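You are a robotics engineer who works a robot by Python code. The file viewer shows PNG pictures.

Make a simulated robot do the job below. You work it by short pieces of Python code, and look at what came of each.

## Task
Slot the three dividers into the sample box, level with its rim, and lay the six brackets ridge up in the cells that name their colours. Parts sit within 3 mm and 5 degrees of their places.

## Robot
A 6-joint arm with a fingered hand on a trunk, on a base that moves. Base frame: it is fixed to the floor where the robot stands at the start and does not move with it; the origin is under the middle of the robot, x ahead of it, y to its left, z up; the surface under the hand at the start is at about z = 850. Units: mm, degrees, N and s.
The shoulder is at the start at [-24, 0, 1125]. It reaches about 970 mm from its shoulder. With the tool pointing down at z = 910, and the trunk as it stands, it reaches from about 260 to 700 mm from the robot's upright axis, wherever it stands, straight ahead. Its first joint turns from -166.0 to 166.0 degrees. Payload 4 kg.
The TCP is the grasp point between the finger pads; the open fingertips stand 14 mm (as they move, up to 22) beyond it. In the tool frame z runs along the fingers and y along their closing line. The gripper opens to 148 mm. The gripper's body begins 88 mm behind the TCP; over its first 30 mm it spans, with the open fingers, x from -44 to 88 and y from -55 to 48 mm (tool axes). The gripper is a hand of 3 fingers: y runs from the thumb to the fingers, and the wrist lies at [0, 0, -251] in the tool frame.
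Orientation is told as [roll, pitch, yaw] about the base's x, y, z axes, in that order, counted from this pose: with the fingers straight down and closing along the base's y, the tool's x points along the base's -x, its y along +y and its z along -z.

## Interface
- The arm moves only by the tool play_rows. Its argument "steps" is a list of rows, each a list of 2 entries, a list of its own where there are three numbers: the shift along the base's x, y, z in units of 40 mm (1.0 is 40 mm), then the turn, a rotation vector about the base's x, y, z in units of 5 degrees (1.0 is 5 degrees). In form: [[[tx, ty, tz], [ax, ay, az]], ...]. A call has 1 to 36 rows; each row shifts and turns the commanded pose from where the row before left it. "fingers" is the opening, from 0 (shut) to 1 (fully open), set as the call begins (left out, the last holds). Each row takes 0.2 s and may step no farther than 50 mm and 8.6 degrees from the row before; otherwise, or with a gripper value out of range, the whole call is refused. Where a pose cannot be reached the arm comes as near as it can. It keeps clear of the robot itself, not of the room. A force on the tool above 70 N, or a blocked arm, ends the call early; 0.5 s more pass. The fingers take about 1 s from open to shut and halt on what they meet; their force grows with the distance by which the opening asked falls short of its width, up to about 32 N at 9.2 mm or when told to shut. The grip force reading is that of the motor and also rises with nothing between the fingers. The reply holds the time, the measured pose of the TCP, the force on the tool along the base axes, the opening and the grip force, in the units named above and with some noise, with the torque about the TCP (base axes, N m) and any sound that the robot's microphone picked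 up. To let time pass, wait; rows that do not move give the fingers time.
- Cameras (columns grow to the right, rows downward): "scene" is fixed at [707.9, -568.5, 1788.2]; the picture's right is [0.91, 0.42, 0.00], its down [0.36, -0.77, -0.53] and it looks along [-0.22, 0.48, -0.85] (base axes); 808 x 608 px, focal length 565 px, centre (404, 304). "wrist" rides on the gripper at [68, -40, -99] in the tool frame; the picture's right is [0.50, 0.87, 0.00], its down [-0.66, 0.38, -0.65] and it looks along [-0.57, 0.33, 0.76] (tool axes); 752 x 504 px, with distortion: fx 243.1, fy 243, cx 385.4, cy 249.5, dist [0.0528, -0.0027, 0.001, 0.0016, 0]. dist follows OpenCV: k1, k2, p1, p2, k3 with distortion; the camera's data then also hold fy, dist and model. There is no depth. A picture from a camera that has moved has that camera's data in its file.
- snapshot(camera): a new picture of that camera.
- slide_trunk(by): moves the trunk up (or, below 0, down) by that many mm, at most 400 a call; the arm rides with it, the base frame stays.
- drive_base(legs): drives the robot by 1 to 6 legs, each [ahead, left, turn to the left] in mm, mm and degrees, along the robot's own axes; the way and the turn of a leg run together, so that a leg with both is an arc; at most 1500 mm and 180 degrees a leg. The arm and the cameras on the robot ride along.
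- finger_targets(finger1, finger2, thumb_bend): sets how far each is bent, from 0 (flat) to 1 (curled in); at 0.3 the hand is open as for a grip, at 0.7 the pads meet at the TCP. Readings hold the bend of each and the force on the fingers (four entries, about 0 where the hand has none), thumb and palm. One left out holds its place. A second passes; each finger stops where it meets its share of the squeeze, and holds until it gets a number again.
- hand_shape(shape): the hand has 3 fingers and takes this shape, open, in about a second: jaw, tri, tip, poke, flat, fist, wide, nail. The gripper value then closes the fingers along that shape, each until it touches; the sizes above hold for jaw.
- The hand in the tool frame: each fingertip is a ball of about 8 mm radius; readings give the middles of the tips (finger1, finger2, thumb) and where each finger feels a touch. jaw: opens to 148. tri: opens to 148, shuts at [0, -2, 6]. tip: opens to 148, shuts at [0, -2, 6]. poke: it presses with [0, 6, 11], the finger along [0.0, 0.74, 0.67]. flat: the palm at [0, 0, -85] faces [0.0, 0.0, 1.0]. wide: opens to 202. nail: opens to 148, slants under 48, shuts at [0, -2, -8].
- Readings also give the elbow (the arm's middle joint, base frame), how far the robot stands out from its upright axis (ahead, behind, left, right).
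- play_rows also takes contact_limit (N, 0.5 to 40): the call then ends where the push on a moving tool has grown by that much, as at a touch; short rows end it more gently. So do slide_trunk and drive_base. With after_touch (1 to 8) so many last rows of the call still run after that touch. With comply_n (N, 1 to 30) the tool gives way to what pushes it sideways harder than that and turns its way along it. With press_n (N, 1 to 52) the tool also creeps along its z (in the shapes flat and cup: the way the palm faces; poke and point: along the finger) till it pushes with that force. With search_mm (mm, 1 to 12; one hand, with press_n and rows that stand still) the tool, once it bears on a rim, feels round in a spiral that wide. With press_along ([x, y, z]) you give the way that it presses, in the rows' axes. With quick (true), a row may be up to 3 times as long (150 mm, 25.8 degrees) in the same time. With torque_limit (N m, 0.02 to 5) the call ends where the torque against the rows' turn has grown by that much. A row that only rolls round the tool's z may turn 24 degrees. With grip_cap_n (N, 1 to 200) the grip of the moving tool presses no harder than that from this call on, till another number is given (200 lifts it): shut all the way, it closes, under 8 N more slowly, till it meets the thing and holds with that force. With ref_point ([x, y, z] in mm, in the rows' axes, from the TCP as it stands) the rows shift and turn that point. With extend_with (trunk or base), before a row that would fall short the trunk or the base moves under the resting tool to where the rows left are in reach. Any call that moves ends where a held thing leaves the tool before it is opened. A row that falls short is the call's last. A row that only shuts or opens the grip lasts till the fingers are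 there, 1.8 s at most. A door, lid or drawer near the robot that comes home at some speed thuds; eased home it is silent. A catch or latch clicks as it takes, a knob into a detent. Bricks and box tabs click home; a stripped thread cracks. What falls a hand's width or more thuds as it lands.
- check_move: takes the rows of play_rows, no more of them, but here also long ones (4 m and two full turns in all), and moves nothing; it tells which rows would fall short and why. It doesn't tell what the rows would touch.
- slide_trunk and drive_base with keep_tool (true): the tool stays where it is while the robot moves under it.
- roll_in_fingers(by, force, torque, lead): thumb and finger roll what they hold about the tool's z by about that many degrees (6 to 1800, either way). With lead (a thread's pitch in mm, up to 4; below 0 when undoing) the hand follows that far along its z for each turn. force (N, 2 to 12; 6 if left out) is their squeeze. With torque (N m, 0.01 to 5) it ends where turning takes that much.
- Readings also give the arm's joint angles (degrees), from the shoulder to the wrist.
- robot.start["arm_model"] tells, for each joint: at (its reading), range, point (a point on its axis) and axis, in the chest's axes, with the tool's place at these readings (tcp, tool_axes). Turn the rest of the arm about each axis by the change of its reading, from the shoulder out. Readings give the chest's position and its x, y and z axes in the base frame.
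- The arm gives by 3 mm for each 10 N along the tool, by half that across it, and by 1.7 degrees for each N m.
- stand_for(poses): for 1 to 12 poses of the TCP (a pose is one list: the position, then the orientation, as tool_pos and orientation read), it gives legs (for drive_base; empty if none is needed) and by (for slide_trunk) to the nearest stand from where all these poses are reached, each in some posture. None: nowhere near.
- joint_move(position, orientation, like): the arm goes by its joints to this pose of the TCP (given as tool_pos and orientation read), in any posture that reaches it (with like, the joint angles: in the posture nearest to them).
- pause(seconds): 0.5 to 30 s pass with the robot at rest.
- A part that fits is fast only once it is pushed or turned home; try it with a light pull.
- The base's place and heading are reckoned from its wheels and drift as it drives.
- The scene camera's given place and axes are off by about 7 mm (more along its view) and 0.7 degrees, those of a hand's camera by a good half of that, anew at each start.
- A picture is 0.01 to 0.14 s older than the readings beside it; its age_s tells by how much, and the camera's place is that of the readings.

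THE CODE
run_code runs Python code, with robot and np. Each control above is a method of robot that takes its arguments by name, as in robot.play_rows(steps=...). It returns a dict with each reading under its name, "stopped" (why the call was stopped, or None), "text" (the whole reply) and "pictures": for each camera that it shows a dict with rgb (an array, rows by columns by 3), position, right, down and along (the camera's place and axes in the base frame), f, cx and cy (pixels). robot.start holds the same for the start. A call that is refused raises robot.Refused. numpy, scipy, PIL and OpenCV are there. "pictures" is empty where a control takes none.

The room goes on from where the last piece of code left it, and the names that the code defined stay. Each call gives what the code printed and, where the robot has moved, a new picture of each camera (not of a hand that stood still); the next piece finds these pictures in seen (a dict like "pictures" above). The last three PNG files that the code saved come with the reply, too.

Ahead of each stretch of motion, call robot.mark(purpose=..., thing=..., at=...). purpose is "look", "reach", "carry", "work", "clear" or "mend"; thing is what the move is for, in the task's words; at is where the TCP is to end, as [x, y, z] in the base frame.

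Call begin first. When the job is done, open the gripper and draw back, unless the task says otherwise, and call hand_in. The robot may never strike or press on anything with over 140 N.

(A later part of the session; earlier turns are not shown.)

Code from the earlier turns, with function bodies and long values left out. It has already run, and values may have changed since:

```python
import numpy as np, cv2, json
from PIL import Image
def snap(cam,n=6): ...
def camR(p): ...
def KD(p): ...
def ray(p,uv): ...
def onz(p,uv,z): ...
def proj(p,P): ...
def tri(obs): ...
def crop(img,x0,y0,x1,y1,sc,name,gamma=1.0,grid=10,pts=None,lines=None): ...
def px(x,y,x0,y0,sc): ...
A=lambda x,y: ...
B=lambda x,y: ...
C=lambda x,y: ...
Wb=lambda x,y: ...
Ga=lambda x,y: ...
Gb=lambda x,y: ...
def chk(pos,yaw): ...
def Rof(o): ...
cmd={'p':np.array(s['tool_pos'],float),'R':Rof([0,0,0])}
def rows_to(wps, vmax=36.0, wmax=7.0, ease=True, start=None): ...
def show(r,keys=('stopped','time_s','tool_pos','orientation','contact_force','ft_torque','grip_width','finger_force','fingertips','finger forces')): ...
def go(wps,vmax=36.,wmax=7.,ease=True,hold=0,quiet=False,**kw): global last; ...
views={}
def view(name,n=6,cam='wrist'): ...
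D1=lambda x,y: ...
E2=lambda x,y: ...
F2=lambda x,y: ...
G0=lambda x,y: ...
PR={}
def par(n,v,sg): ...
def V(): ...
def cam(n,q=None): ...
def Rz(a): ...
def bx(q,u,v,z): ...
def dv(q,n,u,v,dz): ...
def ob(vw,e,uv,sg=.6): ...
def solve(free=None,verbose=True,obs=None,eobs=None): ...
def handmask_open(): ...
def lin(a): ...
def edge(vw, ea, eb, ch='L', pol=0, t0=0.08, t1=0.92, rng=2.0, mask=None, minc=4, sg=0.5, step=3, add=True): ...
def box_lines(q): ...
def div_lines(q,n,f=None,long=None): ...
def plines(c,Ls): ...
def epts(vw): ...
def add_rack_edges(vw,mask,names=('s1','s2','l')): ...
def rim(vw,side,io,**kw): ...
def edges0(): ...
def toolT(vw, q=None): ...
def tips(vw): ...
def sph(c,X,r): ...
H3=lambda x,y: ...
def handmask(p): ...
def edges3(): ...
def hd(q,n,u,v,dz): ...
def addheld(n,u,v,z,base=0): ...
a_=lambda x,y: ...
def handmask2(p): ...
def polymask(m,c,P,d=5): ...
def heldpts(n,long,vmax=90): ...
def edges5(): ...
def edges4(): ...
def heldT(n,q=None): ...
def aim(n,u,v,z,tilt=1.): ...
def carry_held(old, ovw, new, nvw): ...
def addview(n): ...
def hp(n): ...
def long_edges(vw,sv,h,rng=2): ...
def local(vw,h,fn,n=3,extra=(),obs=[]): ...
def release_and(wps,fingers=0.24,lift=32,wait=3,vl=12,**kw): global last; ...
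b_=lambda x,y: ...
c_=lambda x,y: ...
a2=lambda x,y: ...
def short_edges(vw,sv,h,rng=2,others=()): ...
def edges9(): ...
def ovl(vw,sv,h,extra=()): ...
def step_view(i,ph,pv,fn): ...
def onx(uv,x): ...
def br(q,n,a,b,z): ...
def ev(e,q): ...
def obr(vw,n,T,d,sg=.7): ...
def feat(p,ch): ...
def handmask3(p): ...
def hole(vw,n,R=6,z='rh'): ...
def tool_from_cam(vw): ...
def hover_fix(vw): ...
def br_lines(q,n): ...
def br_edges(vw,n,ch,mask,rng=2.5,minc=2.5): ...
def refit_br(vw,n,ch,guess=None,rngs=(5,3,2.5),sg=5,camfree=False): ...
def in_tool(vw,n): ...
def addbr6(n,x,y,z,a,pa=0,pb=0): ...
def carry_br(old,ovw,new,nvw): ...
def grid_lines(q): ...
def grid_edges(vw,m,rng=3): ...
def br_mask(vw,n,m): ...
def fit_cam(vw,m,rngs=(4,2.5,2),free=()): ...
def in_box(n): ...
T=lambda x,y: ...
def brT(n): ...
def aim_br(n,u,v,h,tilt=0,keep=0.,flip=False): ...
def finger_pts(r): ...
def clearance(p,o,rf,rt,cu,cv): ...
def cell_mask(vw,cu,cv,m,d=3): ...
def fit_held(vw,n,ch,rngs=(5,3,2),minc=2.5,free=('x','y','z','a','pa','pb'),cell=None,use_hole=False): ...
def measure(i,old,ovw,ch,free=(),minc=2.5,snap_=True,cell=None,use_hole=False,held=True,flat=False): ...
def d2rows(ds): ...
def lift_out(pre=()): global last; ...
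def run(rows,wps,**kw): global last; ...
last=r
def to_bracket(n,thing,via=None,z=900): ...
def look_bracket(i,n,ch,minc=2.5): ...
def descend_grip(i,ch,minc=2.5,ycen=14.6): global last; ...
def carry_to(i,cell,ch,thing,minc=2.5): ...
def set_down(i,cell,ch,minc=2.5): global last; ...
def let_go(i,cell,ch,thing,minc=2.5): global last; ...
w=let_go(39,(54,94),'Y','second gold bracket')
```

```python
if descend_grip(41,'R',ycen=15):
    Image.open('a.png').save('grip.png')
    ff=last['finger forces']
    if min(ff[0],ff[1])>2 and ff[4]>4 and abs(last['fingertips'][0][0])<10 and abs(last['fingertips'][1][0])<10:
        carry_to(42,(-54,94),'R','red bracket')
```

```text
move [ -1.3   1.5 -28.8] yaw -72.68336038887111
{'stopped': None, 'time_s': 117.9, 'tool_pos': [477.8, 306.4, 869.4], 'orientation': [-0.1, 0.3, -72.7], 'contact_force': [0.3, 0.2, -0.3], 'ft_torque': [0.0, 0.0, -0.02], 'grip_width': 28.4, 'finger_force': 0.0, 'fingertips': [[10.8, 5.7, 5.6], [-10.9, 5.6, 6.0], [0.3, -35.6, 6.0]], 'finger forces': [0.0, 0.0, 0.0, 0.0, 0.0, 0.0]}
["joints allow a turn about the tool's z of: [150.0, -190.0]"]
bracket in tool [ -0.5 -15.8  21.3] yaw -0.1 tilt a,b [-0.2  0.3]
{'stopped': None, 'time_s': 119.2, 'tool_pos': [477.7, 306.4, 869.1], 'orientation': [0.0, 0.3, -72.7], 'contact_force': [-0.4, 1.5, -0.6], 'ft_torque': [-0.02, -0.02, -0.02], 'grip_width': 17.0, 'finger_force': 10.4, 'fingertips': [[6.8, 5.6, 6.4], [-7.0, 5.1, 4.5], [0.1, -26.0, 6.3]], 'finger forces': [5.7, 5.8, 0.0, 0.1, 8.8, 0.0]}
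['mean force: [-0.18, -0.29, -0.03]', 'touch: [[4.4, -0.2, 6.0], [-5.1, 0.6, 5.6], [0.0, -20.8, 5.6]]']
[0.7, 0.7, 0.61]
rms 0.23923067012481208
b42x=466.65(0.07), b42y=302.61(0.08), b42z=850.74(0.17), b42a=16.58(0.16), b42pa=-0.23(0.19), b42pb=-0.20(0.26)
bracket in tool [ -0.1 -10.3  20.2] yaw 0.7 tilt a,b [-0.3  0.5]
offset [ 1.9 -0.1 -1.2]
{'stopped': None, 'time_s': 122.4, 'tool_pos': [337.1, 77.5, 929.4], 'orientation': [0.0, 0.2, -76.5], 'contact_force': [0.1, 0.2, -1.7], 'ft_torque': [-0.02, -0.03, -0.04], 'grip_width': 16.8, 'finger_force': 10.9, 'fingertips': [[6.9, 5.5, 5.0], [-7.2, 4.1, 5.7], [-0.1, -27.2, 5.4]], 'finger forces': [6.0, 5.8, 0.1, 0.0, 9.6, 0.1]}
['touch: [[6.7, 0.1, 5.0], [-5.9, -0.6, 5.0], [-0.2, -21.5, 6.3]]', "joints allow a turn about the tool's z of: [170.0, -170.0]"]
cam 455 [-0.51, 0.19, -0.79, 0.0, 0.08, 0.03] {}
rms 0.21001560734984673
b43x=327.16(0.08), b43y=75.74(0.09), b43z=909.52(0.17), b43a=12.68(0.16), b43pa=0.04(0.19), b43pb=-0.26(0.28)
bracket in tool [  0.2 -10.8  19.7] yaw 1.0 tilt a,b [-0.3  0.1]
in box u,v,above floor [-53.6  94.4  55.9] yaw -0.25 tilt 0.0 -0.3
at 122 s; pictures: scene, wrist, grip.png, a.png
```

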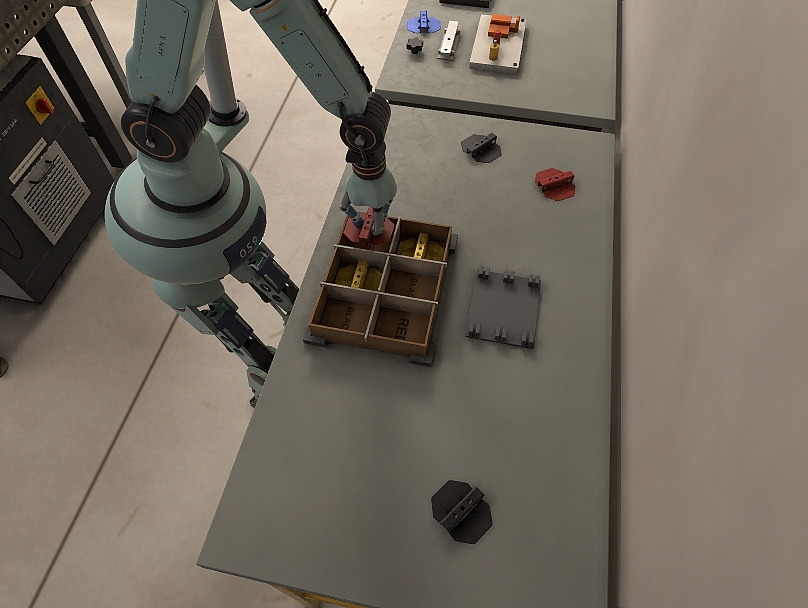

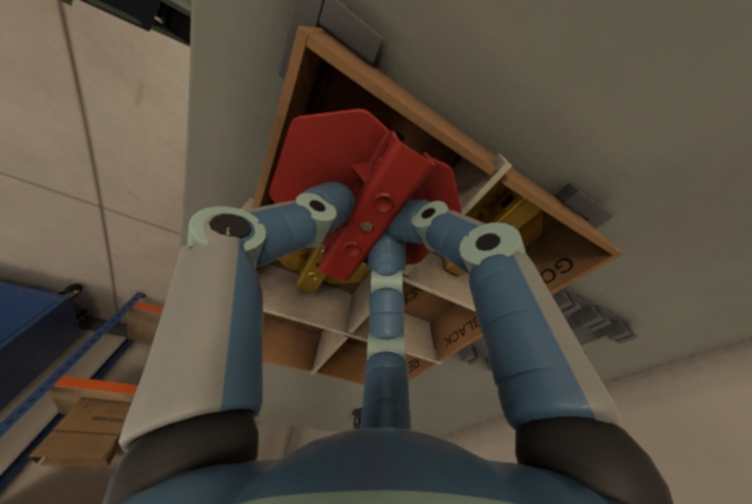

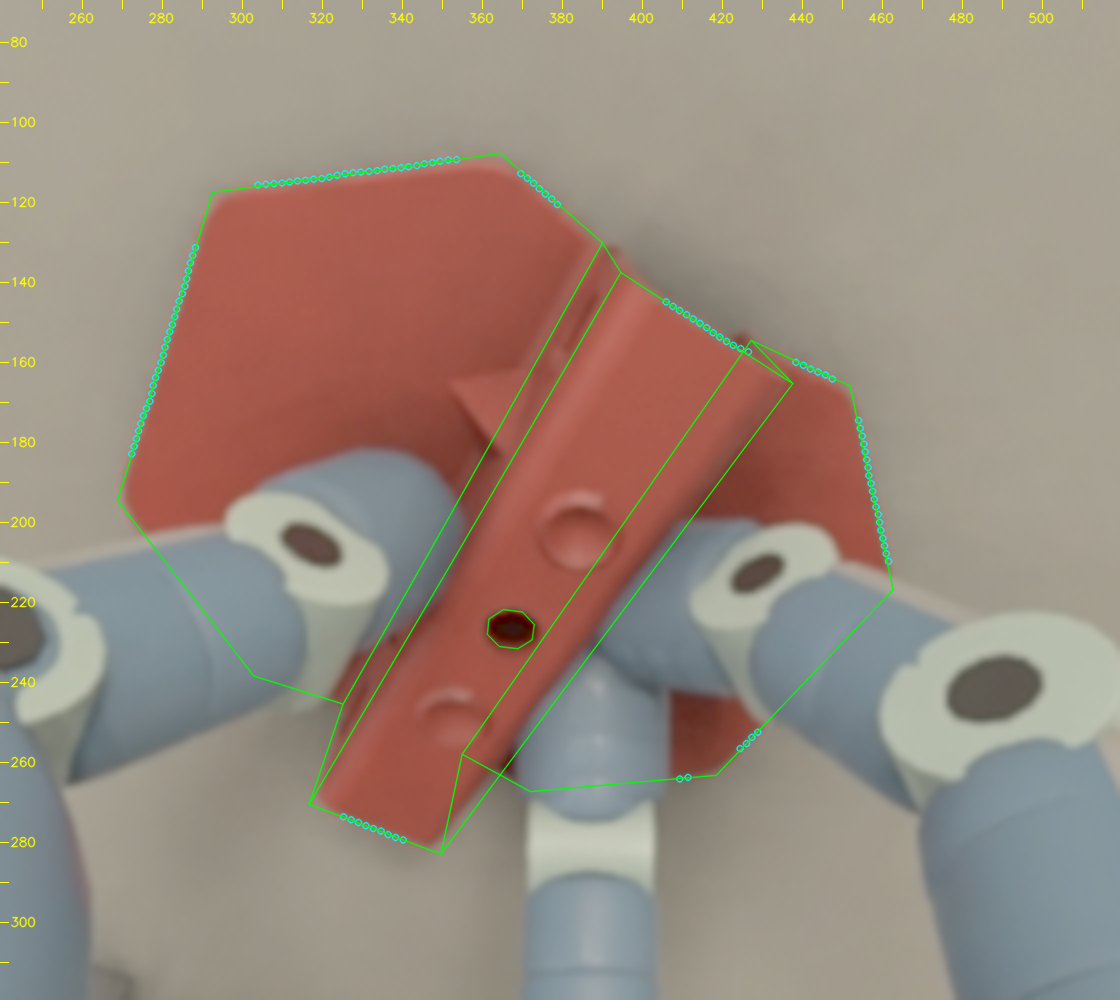

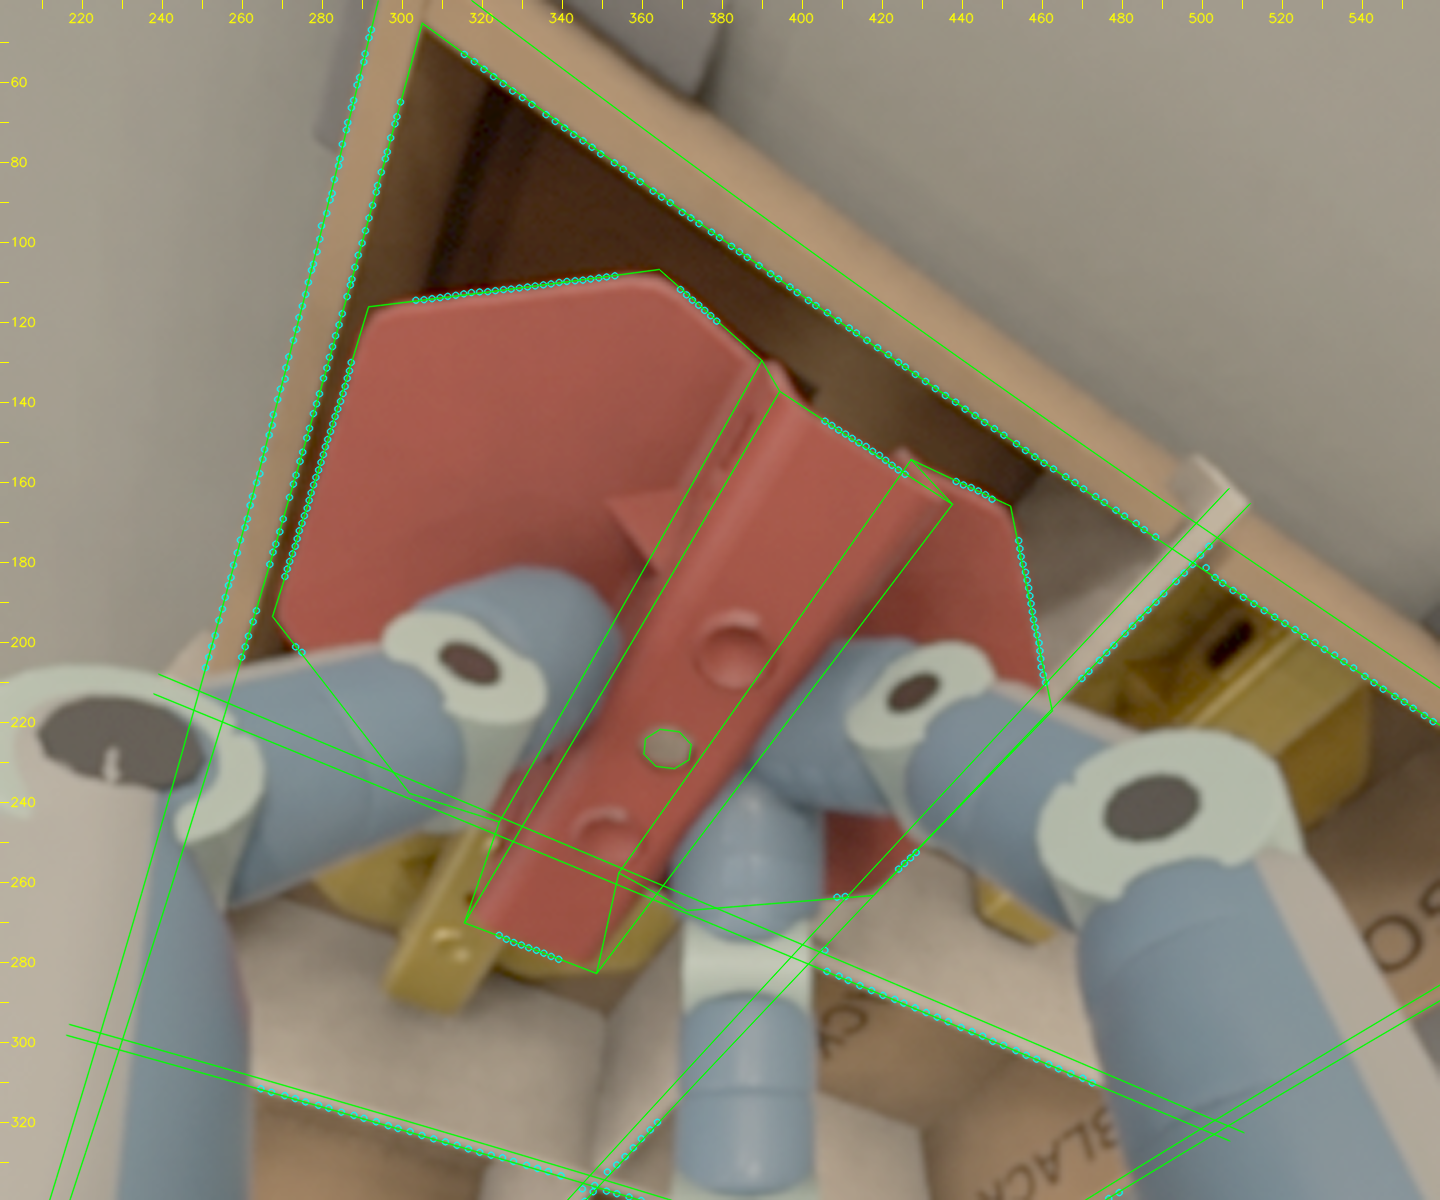

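```python
w=set_down(43,(-54,94),'R')
if last['stopped'] and abs(w[0]+53.8)<1.6 and abs(w[1]-94)<1.5 and abs(w[2])<1.8:
    w=let_go(44,(-54,94),'R','red bracket')
    if abs(w[0]+54)<2 and abs(w[1]-94)<2:
        to_bracket('kL','black bracket'); look_bracket(46,'kL','L')
```

```text
{'stopped': "stopped in row 17: the force on the tool changed by as much as was asked; the commanded pose now lies on the row's line, as far along as the tool got", 'time_s': 126.5, 'tool_pos': [335.4, 77.9, 871.9], 'orientation': [-0.1, 0.1, -76.5], 'contact_force': [0.4, -0.7, 0.8], 'ft_torque': [-0.04, 0.05, 0.02], 'grip_width': 16.8, 'finger_force': 11.5, 'fingertips': [[6.9, 5.5, 5.0], [-7.2, 4.1, 5.7], [-0.1, -27.2, 5.4]], 'finger forces': [6.4, 6.1, 0.0, 0.0, 9.8, 0.1]}
['touch: [[5.2, -0.4, 5.5], [-4.8, -0.3, 4.9], [-0.6, -21.0, 7.0]]', "joints allow a turn about the tool's z of: [170.0, -170.0]", "stopped in row 17: the force on the tool changed by as much as was asked; the commanded pose now lies on the row's line, as far along as the tool got"]
cam 404 [0.55, 1.16, -0.98, -0.09, 0.12, 0.03] {}
rms 0.5898215210835628
b44x=326.24(0.08), b44y=74.77(0.12), b44z=852.60(0.22), b44a=13.39(0.34), b44pa=-0.54(0.45), b44pb=-0.04(0.29)
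bracket in tool [ -0.4 -10.6  20.5] yaw 0.2 tilt a,b [-0.3  0.5]
in box u,v,above floor [-54.7  93.7  -1. ] yaw 0.47 tilt -0.5 -0.0
{'stopped': None, 'time_s': 127.6, 'tool_pos': [335.4, 77.9, 871.8], 'orientation': [-0.1, 0.1, -76.5], 'contact_force': [0.7, -0.7, -0.1], 'ft_torque': [0.0, -0.01, -0.02], 'grip_width': 28.4, 'finger_force': 0.0, 'fingertips': [[10.2, 5.8, 5.9], [-11.5, 5.9, 5.4], [-0.3, -36.4, 5.1]], 'finger forces': [0.0, 0.0, 0.0, 0.1, 0.0, 0.0]}
['mean force: [0.32, 0.02, 0.25]']
{'stopped': None, 'time_s': 129.1, 'tool_pos': [338.8, 77.4, 925.1], 'orientation': [-0.1, 0.1, -76.5], 'contact_force': [-0.1, 0.2, 1.0], 'ft_torque': [0.01, -0.02, -0.01], 'grip_width': 27.9, 'finger_force': 0.0, 'fingertips': [[10.2, 5.8, 5.9], [-11.5, 5.9, 5.4], [-0.3, -36.4, 5.1]], 'finger forces': [0.1, 0.0, 0.1, 0.0, 0.1, 0.1]}
["joints allow a turn about the tool's z of: [170.0, -170.0]"]
cam 458 [-0.25, -0.32, -1.04, 0.05, 0.08, 0.07] {}
rms 0.46151529337061503
b45x=325.80(0.09), b45y=74.75(0.12), b45z=852.38(0.25), b45a=12.76(0.38), b45pa=-0.08(0.35), b45pb=0.09(0.34)
bracket in tool [ -0.7 -13.4  71.8] yaw 0.9 tilt a,b [-0.   0.2]
in box u,v,above floor [-55.1  93.8  -1.2] yaw -0.16 tilt -0.1 0.1
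offset [0.9 0.3 1.4]
{'stopped': None, 'time_s': 132.2, 'tool_pos': [446.8, 448.3, 901.1], 'orientation': [0.2, -0.1, -113.4], 'contact_force': [-0.1, 0.0, 0.3], 'ft_torque': [0.0, 0.03, 0.01], 'grip_width': 27.9, 'finger_force': 0.0, 'fingertips': [[10.2, 5.8, 5.9], [-11.5, 5.9, 5.4], [-0.3, -36.4, 5.1]], 'finger forces': [0.0, 0.0, 0.0, 0.0, 0.0, 0.0]}
["joints allow a turn about the tool's z of: [100.0, -240.0]"]
rms 0.3139924984576163
b46x=434.49(0.09), b46y=454.15(0.08), b46z=850.29(0.24), b46a=-24.56(0.18), b46pa=0.16(0.17), b46pb=0.01(0.19)
bracket in tool [  0.1 -14.7  51.5] yaw 1.1 tilt a,b [ 0.3 -0.3]
at 132 s; pictures: scene, wrist, placed.png, a.png
```

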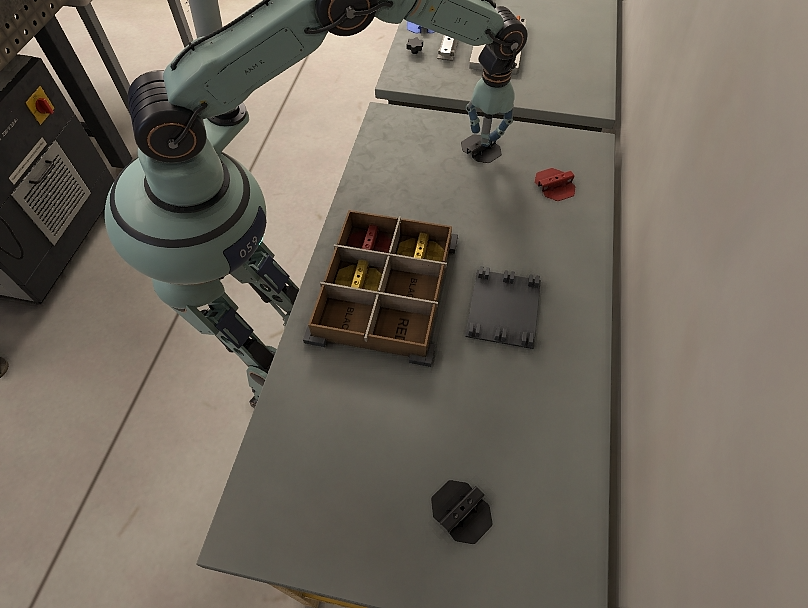

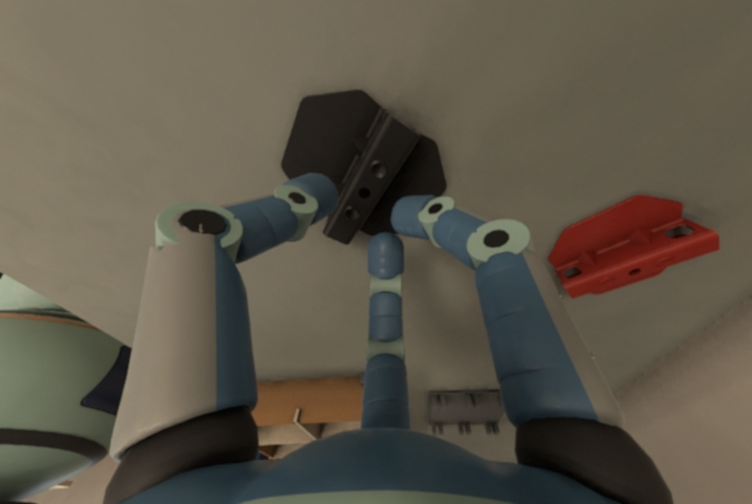

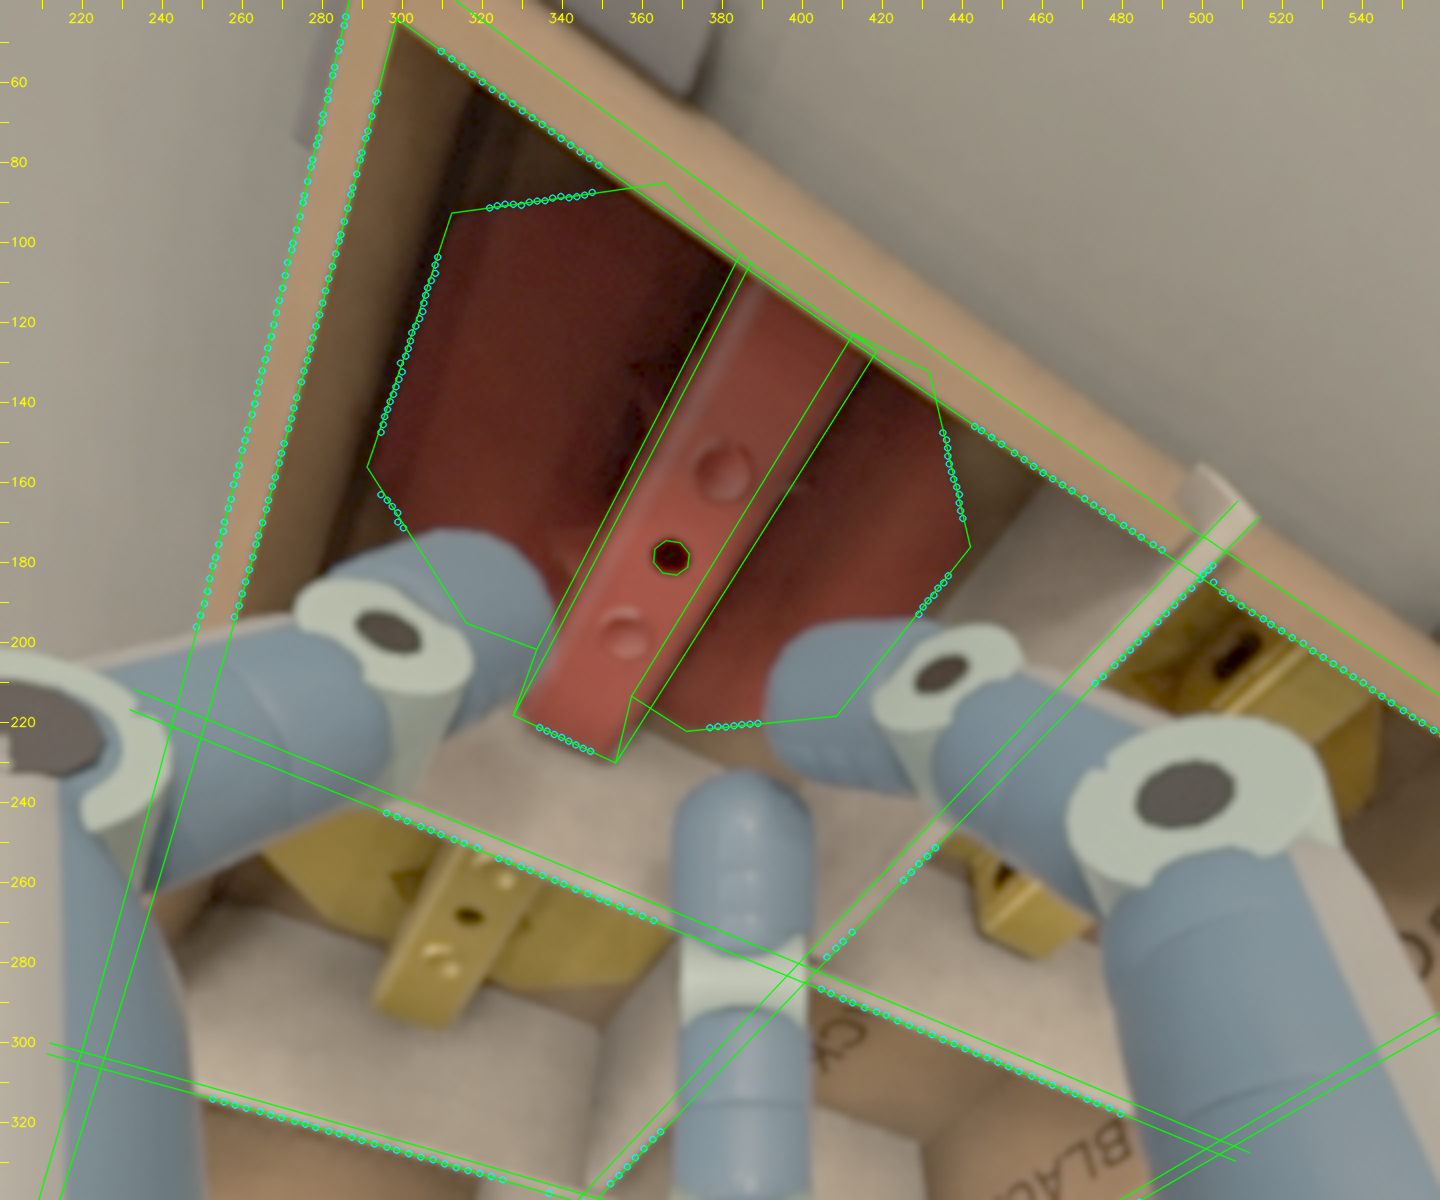

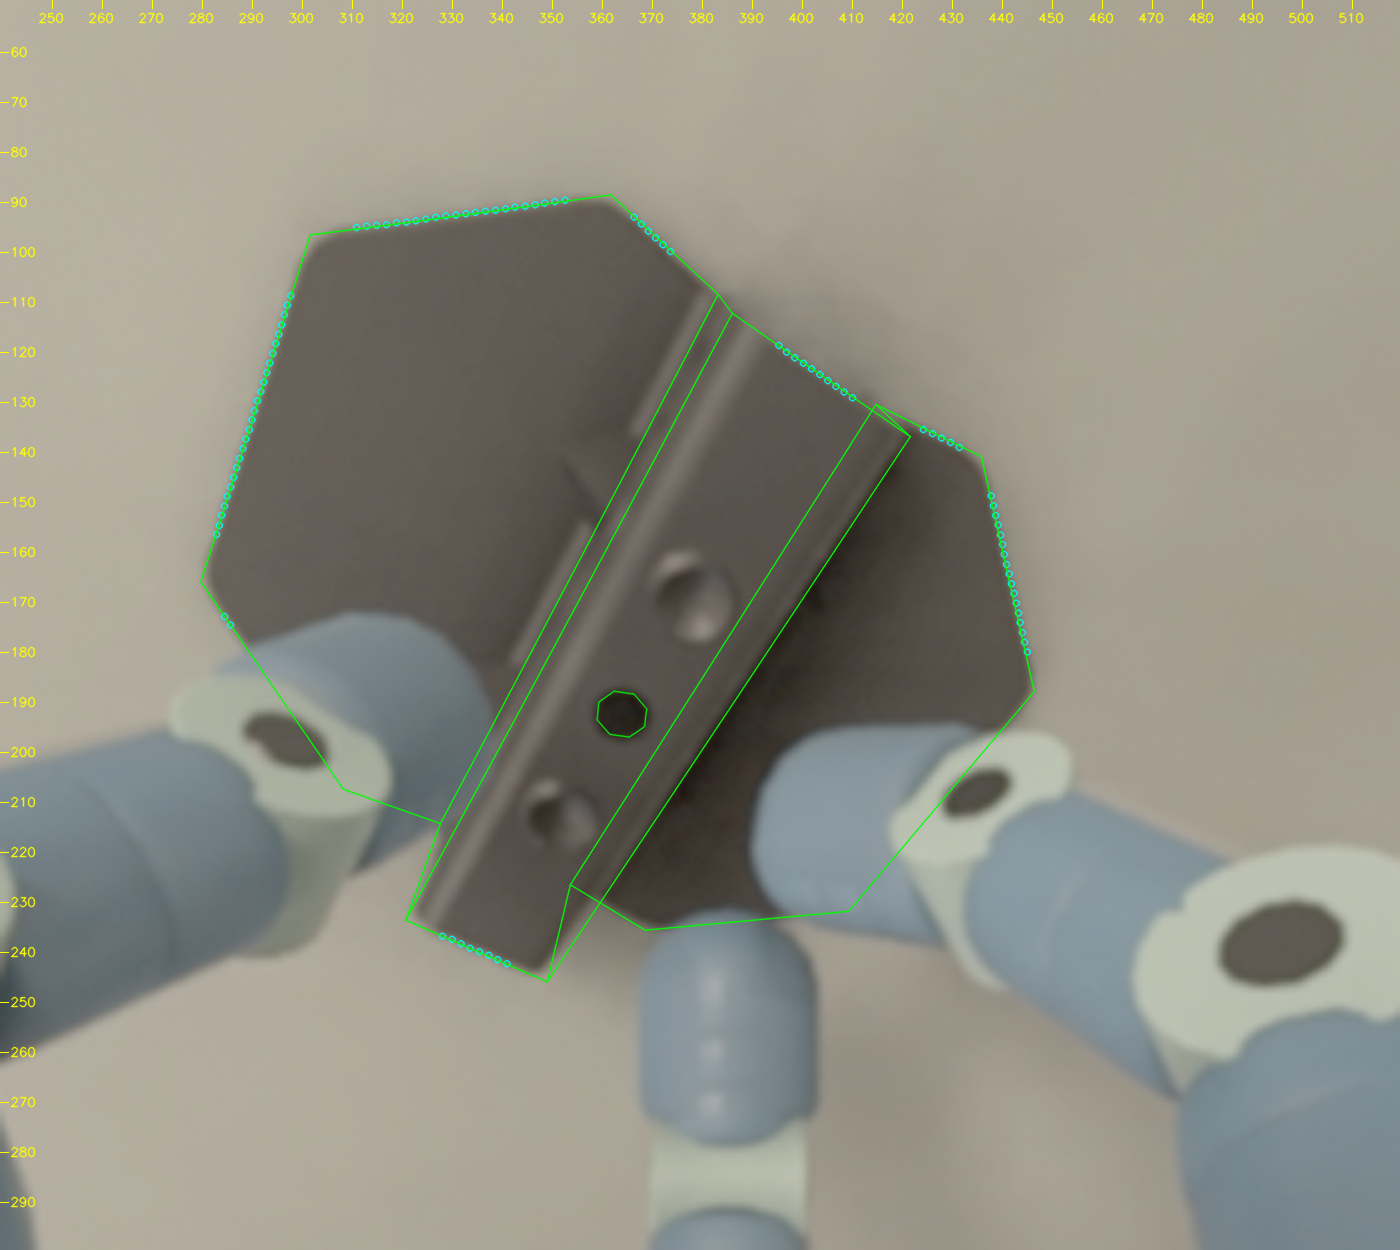

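```python
import inspect
print(descend_grip(46,'L',ycen=15))
```

```text
move [  0.3  -0.5 -31.3] yaw -114.7609423845998
{'stopped': None, 'time_s': 134.1, 'tool_pos': [448.5, 447.4, 868.8], 'orientation': [0.2, -0.3, -114.8], 'contact_force': [-0.7, 0.4, 0.6], 'ft_torque': [0.01, 0.0, -0.01], 'grip_width': 27.9, 'finger_force': 0.1, 'fingertips': [[10.2, 5.8, 5.9], [-11.5, 5.9, 5.4], [-0.3, -36.4, 5.1]], 'finger forces': [0.1, 0.1, 0.0, 0.1, 0.0, 0.0]}
["joints allow a turn about the tool's z of: [100.0, -240.0]"]
bracket in tool [ -1.  -15.1  18.4] yaw -0.1 tilt a,b [ 0.3 -0.4]
{'stopped': None, 'time_s': 135.4, 'tool_pos': [448.5, 447.4, 868.8], 'orientation': [0.3, -0.3, -114.8], 'contact_force': [0.1, -0.5, 0.4], 'ft_torque': [0.0, -0.04, 0.0], 'grip_width': 16.9, 'finger_force': 9.8, 'fingertips': [[7.0, 4.7, 5.4], [-7.1, 5.2, 6.4], [0.2, -25.8, 5.2]], 'finger forces': [5.5, 5.7, 0.0, 0.0, 8.2, 0.0]}
['mean force: [-0.43, 0.13, -0.09]', 'touch: [[5.7, 1.6, 4.6], [-4.8, 1.2, 6.2], [0.1, -20.7, 6.5]]']
[0.7, 0.7, 0.61]
rms 0.42098198059925895
b47x=439.27(0.08), b47y=452.57(0.08), b47z=849.94(0.16), b47a=-24.80(0.16), b47pa=0.24(0.19), b47pb=-0.09(0.30)
bracket in tool [ -0.5 -10.1  18.7] yaw 0.1 tilt a,b [ 0.2 -0.4]
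True
at 135 s; pictures: scene, wrist, a.png
```

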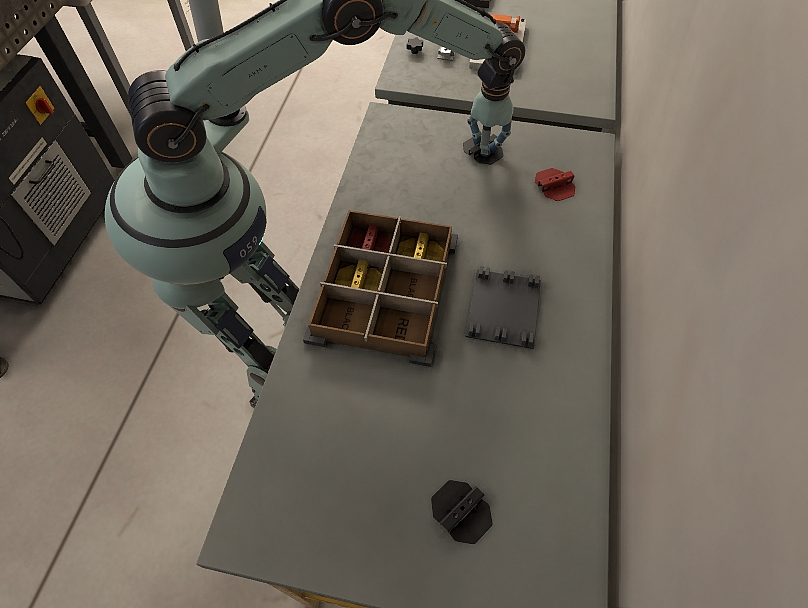

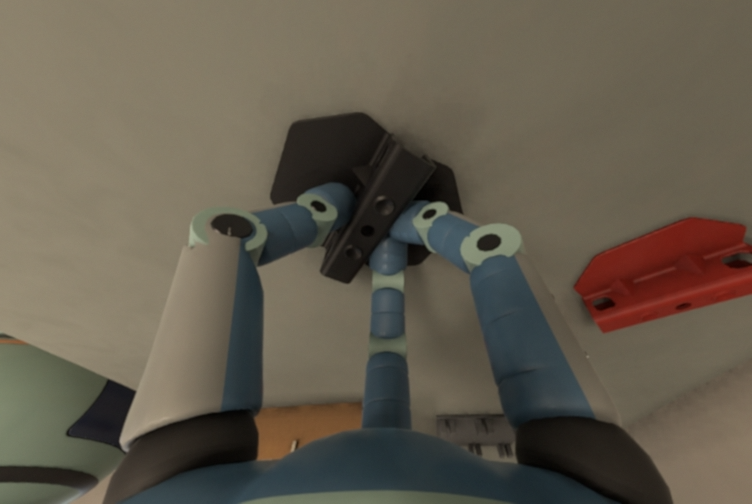

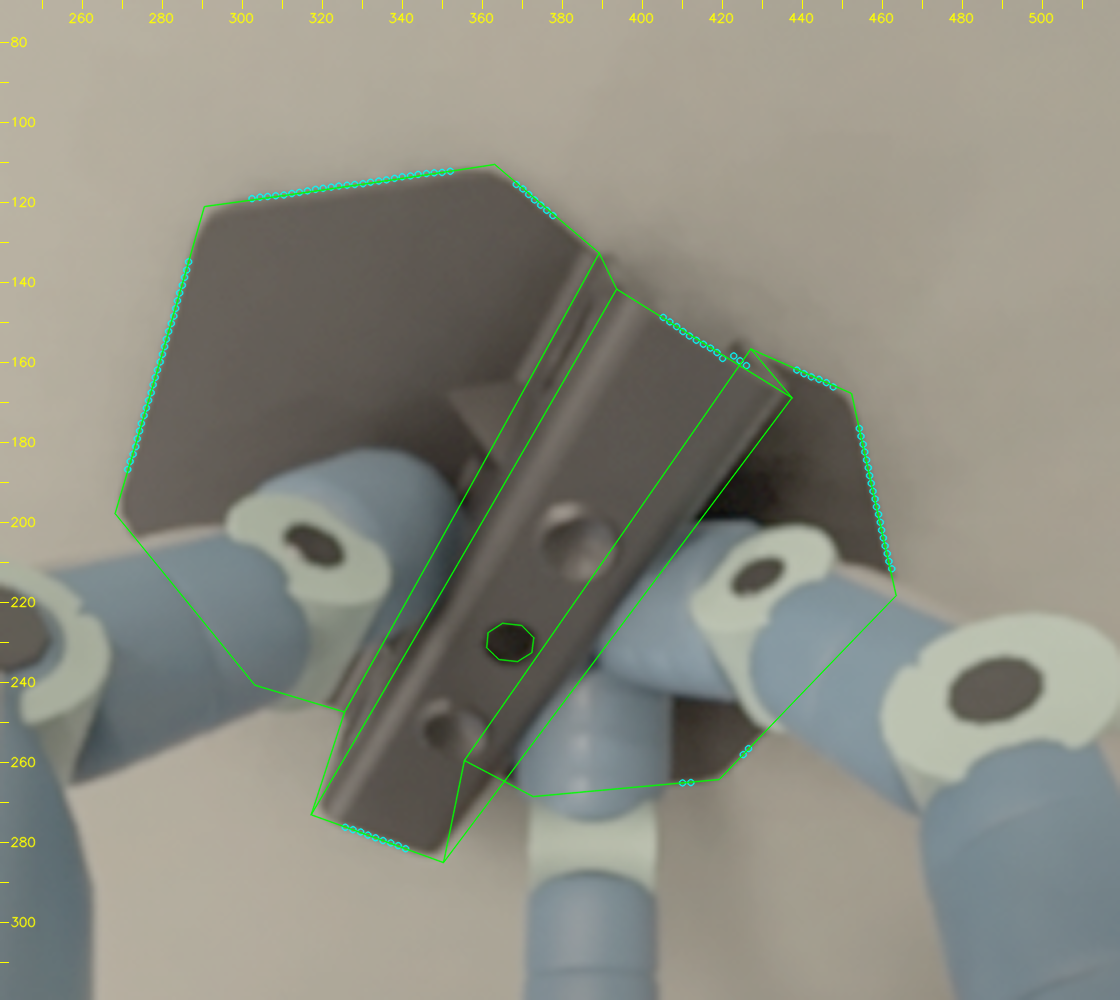

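```python
w=carry_to(47,(-54,-94),'L','black bracket')
```

```text
offset [-1.1 -0.3  0. ]
{'stopped': None, 'time_s': 140.7, 'tool_pos': [379.1, -104.7, 929.5], 'orientation': [0.1, 0.2, -77.4], 'contact_force': [0.0, -0.4, -1.5], 'ft_torque': [-0.01, -0.02, -0.01], 'grip_width': 16.8, 'finger_force': 10.7, 'fingertips': [[7.0, 4.7, 5.4], [-7.1, 5.2, 6.4], [-0.5, -25.8, 7.0]], 'finger forces': [5.8, 6.3, 0.0, 0.0, 9.7, 0.0]}
['touch: [[4.3, 0.0, 5.4], [-3.9, 0.0, 5.8], [-0.2, -21.5, 7.3]]', "joints allow a turn about the tool's z of: [200.0, -140.0]"]
cam 424 [-0.36, 0.62, -0.09, -0.01, 0.09, 0.01] {}
rms 0.7647404507520994
b48x=367.96(0.08), b48y=-106.27(0.09), b48z=912.93(0.21), b48a=12.44(0.17), b48pa=2.17(0.20), b48pb=0.42(0.38)
bracket in tool [  0.3 -11.4  17.2] yaw 0.2 tilt a,b [ 0.4 -1.9]
in box u,v,above floor [-54.5 -92.1  59.3] yaw -0.48 tilt 2.2 0.4
at 141 s; pictures: scene, wrist, a.png
```

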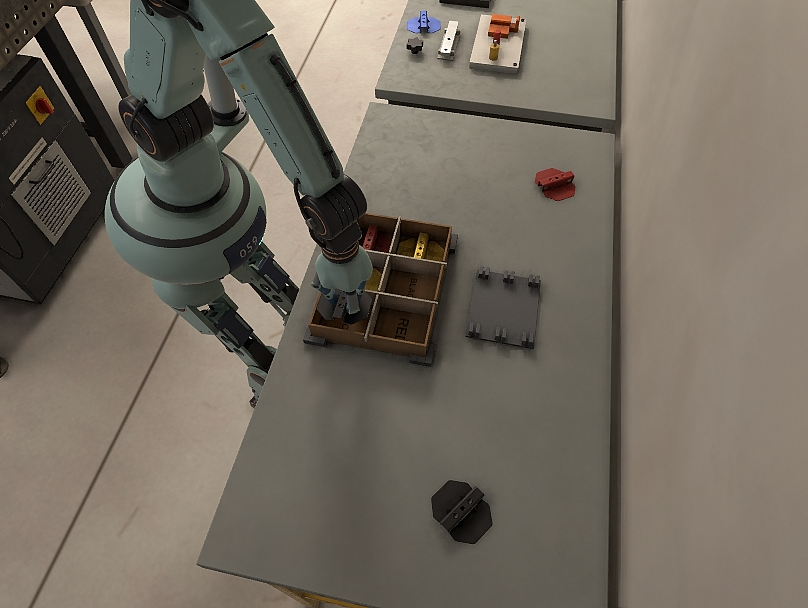

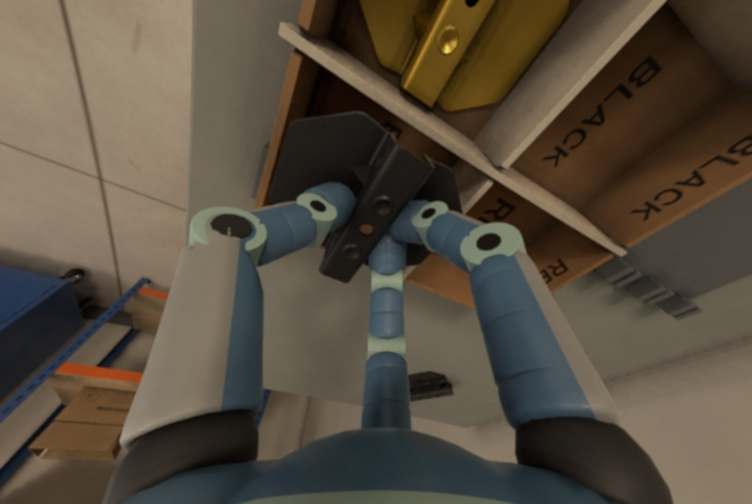

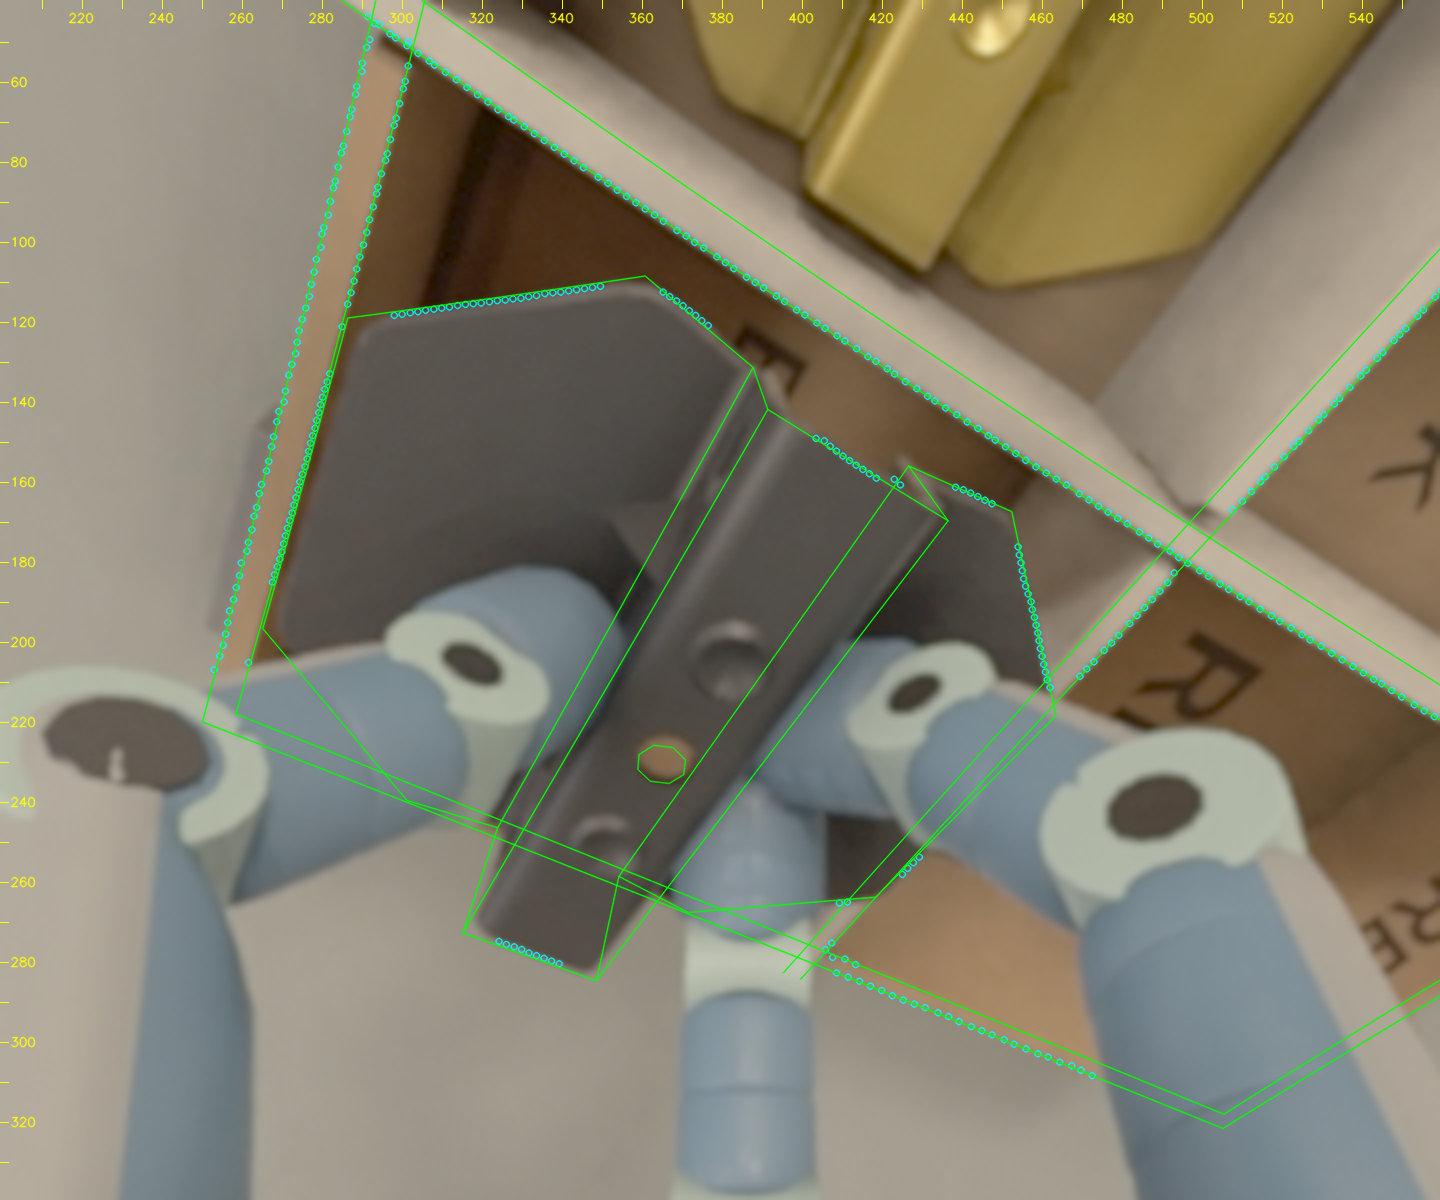

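```python
carry_br('b47','W47','b48','W48'); in_tool('W48','b48'); in_box('b48'); q=V()
crop(views['W48'],240,70,520,320,4,'a.png',.5,lines=plines(cam('W48'),br_lines(q,'b48')))
```

```text
bracket in tool [ -0.5 -10.1  18.7] yaw 0.1 tilt a,b [ 0.2 -0.4]
in box u,v,above floor [-53.2 -92.9  57.8] yaw -0.43 tilt 0.7 0.2
at 141 s; pictures: a.png
```

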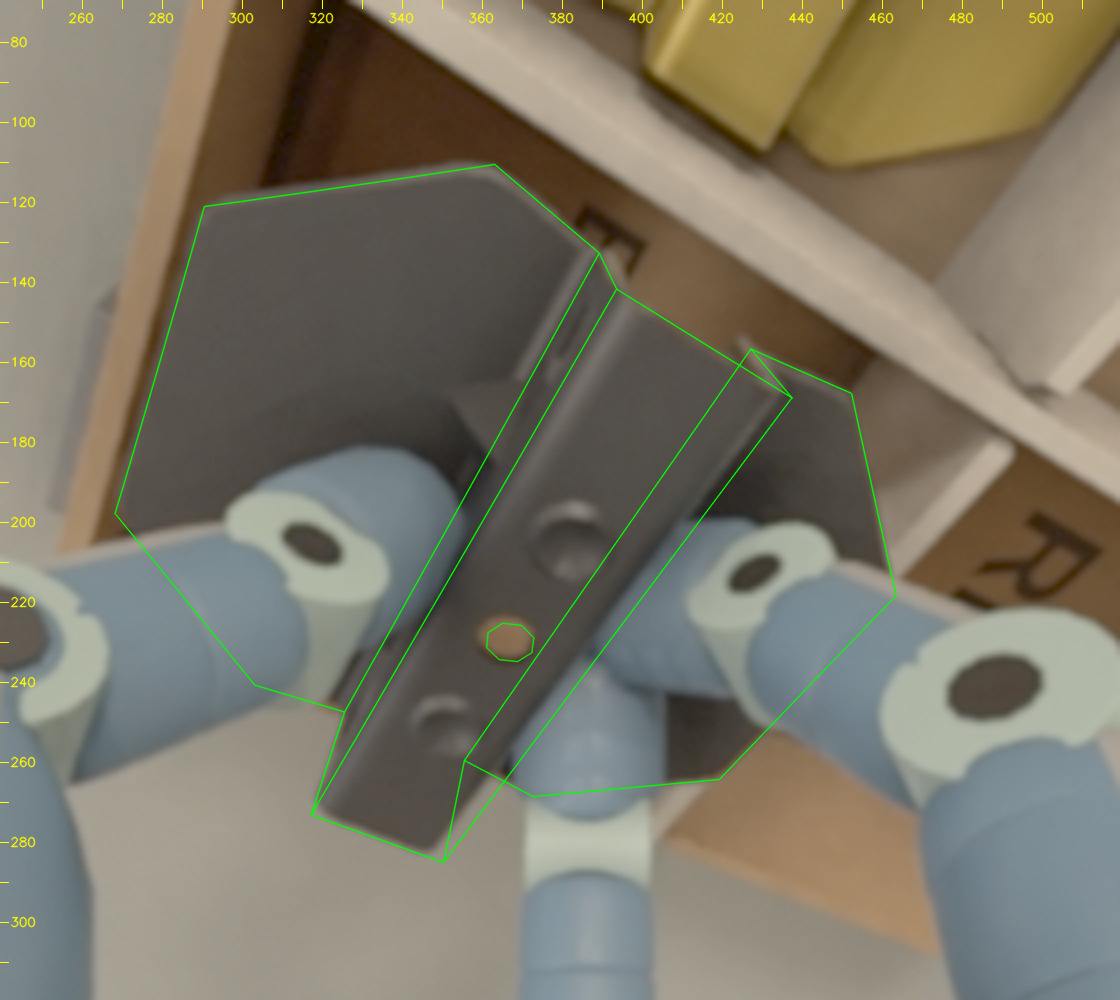

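```python
def set_down2(i,cell):
    global last
    n=f'b{i}'
    p1,o=aim_br(n,cell[0],cell[1],50,keep=1.); p2,_=aim_br(n,cell[0],cell[1],4,keep=1.); p3,_=aim_br(n,cell[0],cell[1],-4,keep=1.)
    rows=rows_to([(p1,o),(p2,o)],vmax=5)+d2rows([[0,0,-2]]*4)
    r=robot.play_rows(steps=rows,contact_limit=3); last=r; show(r)
    cmd['p']=p3.copy(); cmd['R']=Rof(o)
    if r['stopped']: cmd['p'][2]=r['tool_pos'][2]-.7
def rigid(i,old,ovw,rngs=(4,2.5,2)):
    vw=f'W{i}'; n=f'b{i}'
    view(vw); view(f'S{i}',cam='scene'); addview(vw)
    for k in 'xyz': PR[vw+'t'+k][2]=1.
    carry_br(old,ovw,n,vw); m=br_mask(vw,n,handmask3(views[vw])); e1=fit_cam(vw,m,rngs=rngs)
    carry_br(old,ovw,n,vw); in_tool(vw,n); w=in_box(n); q=V()
    crop(views[vw],200,40,560,340,4,'a.png',.5,lines=plines(cam(vw),br_lines(q,n)+grid_lines(q)),pts=e1)
    return w
set_down2(48,(-53.6,-94.3))
w=rigid(49,'b48','W48')
```

```text
{'stopped': "stopped in row 17: the force on the tool changed by as much as was asked; the commanded pose now lies on the row's line, as far along as the tool got", 'time_s': 144.8, 'tool_pos': [377.8, -107.2, 871.3], 'orientation': [0.0, 0.2, -77.0], 'contact_force': [-0.5, 0.0, -0.3], 'ft_torque': [-0.02, 0.02, -0.02], 'grip_width': 17.4, 'finger_force': 9.3, 'fingertips': [[7.3, 2.8, 4.8], [-6.6, 3.0, 4.9], [0.2, -29.5, 5.5]], 'finger forces': [4.6, 5.1, 0.1, 0.0, 7.2, 0.0]}
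['touch: [[3.7, -1.0, 4.9], [-5.4, -0.8, 4.7], [-0.3, -23.6, 6.1]]', "joints allow a turn about the tool's z of: [200.0, -140.0]", "stopped in row 17: the force on the tool changed by as much as was asked; the commanded pose now lies on the row's line, as far along as the tool got"]
cam 478 [0.51, 0.9, -0.97, 0.02, 0.1, -0.02] {}
bracket in tool [ -0.5 -10.1  18.7] yaw 0.1 tilt a,b [ 0.2 -0.4]
in box u,v,above floor [-54.5 -95.3  -0.9] yaw 0.06 tilt 0.6 0.3
at 145 s; pictures: scene, wrist, a.png
```

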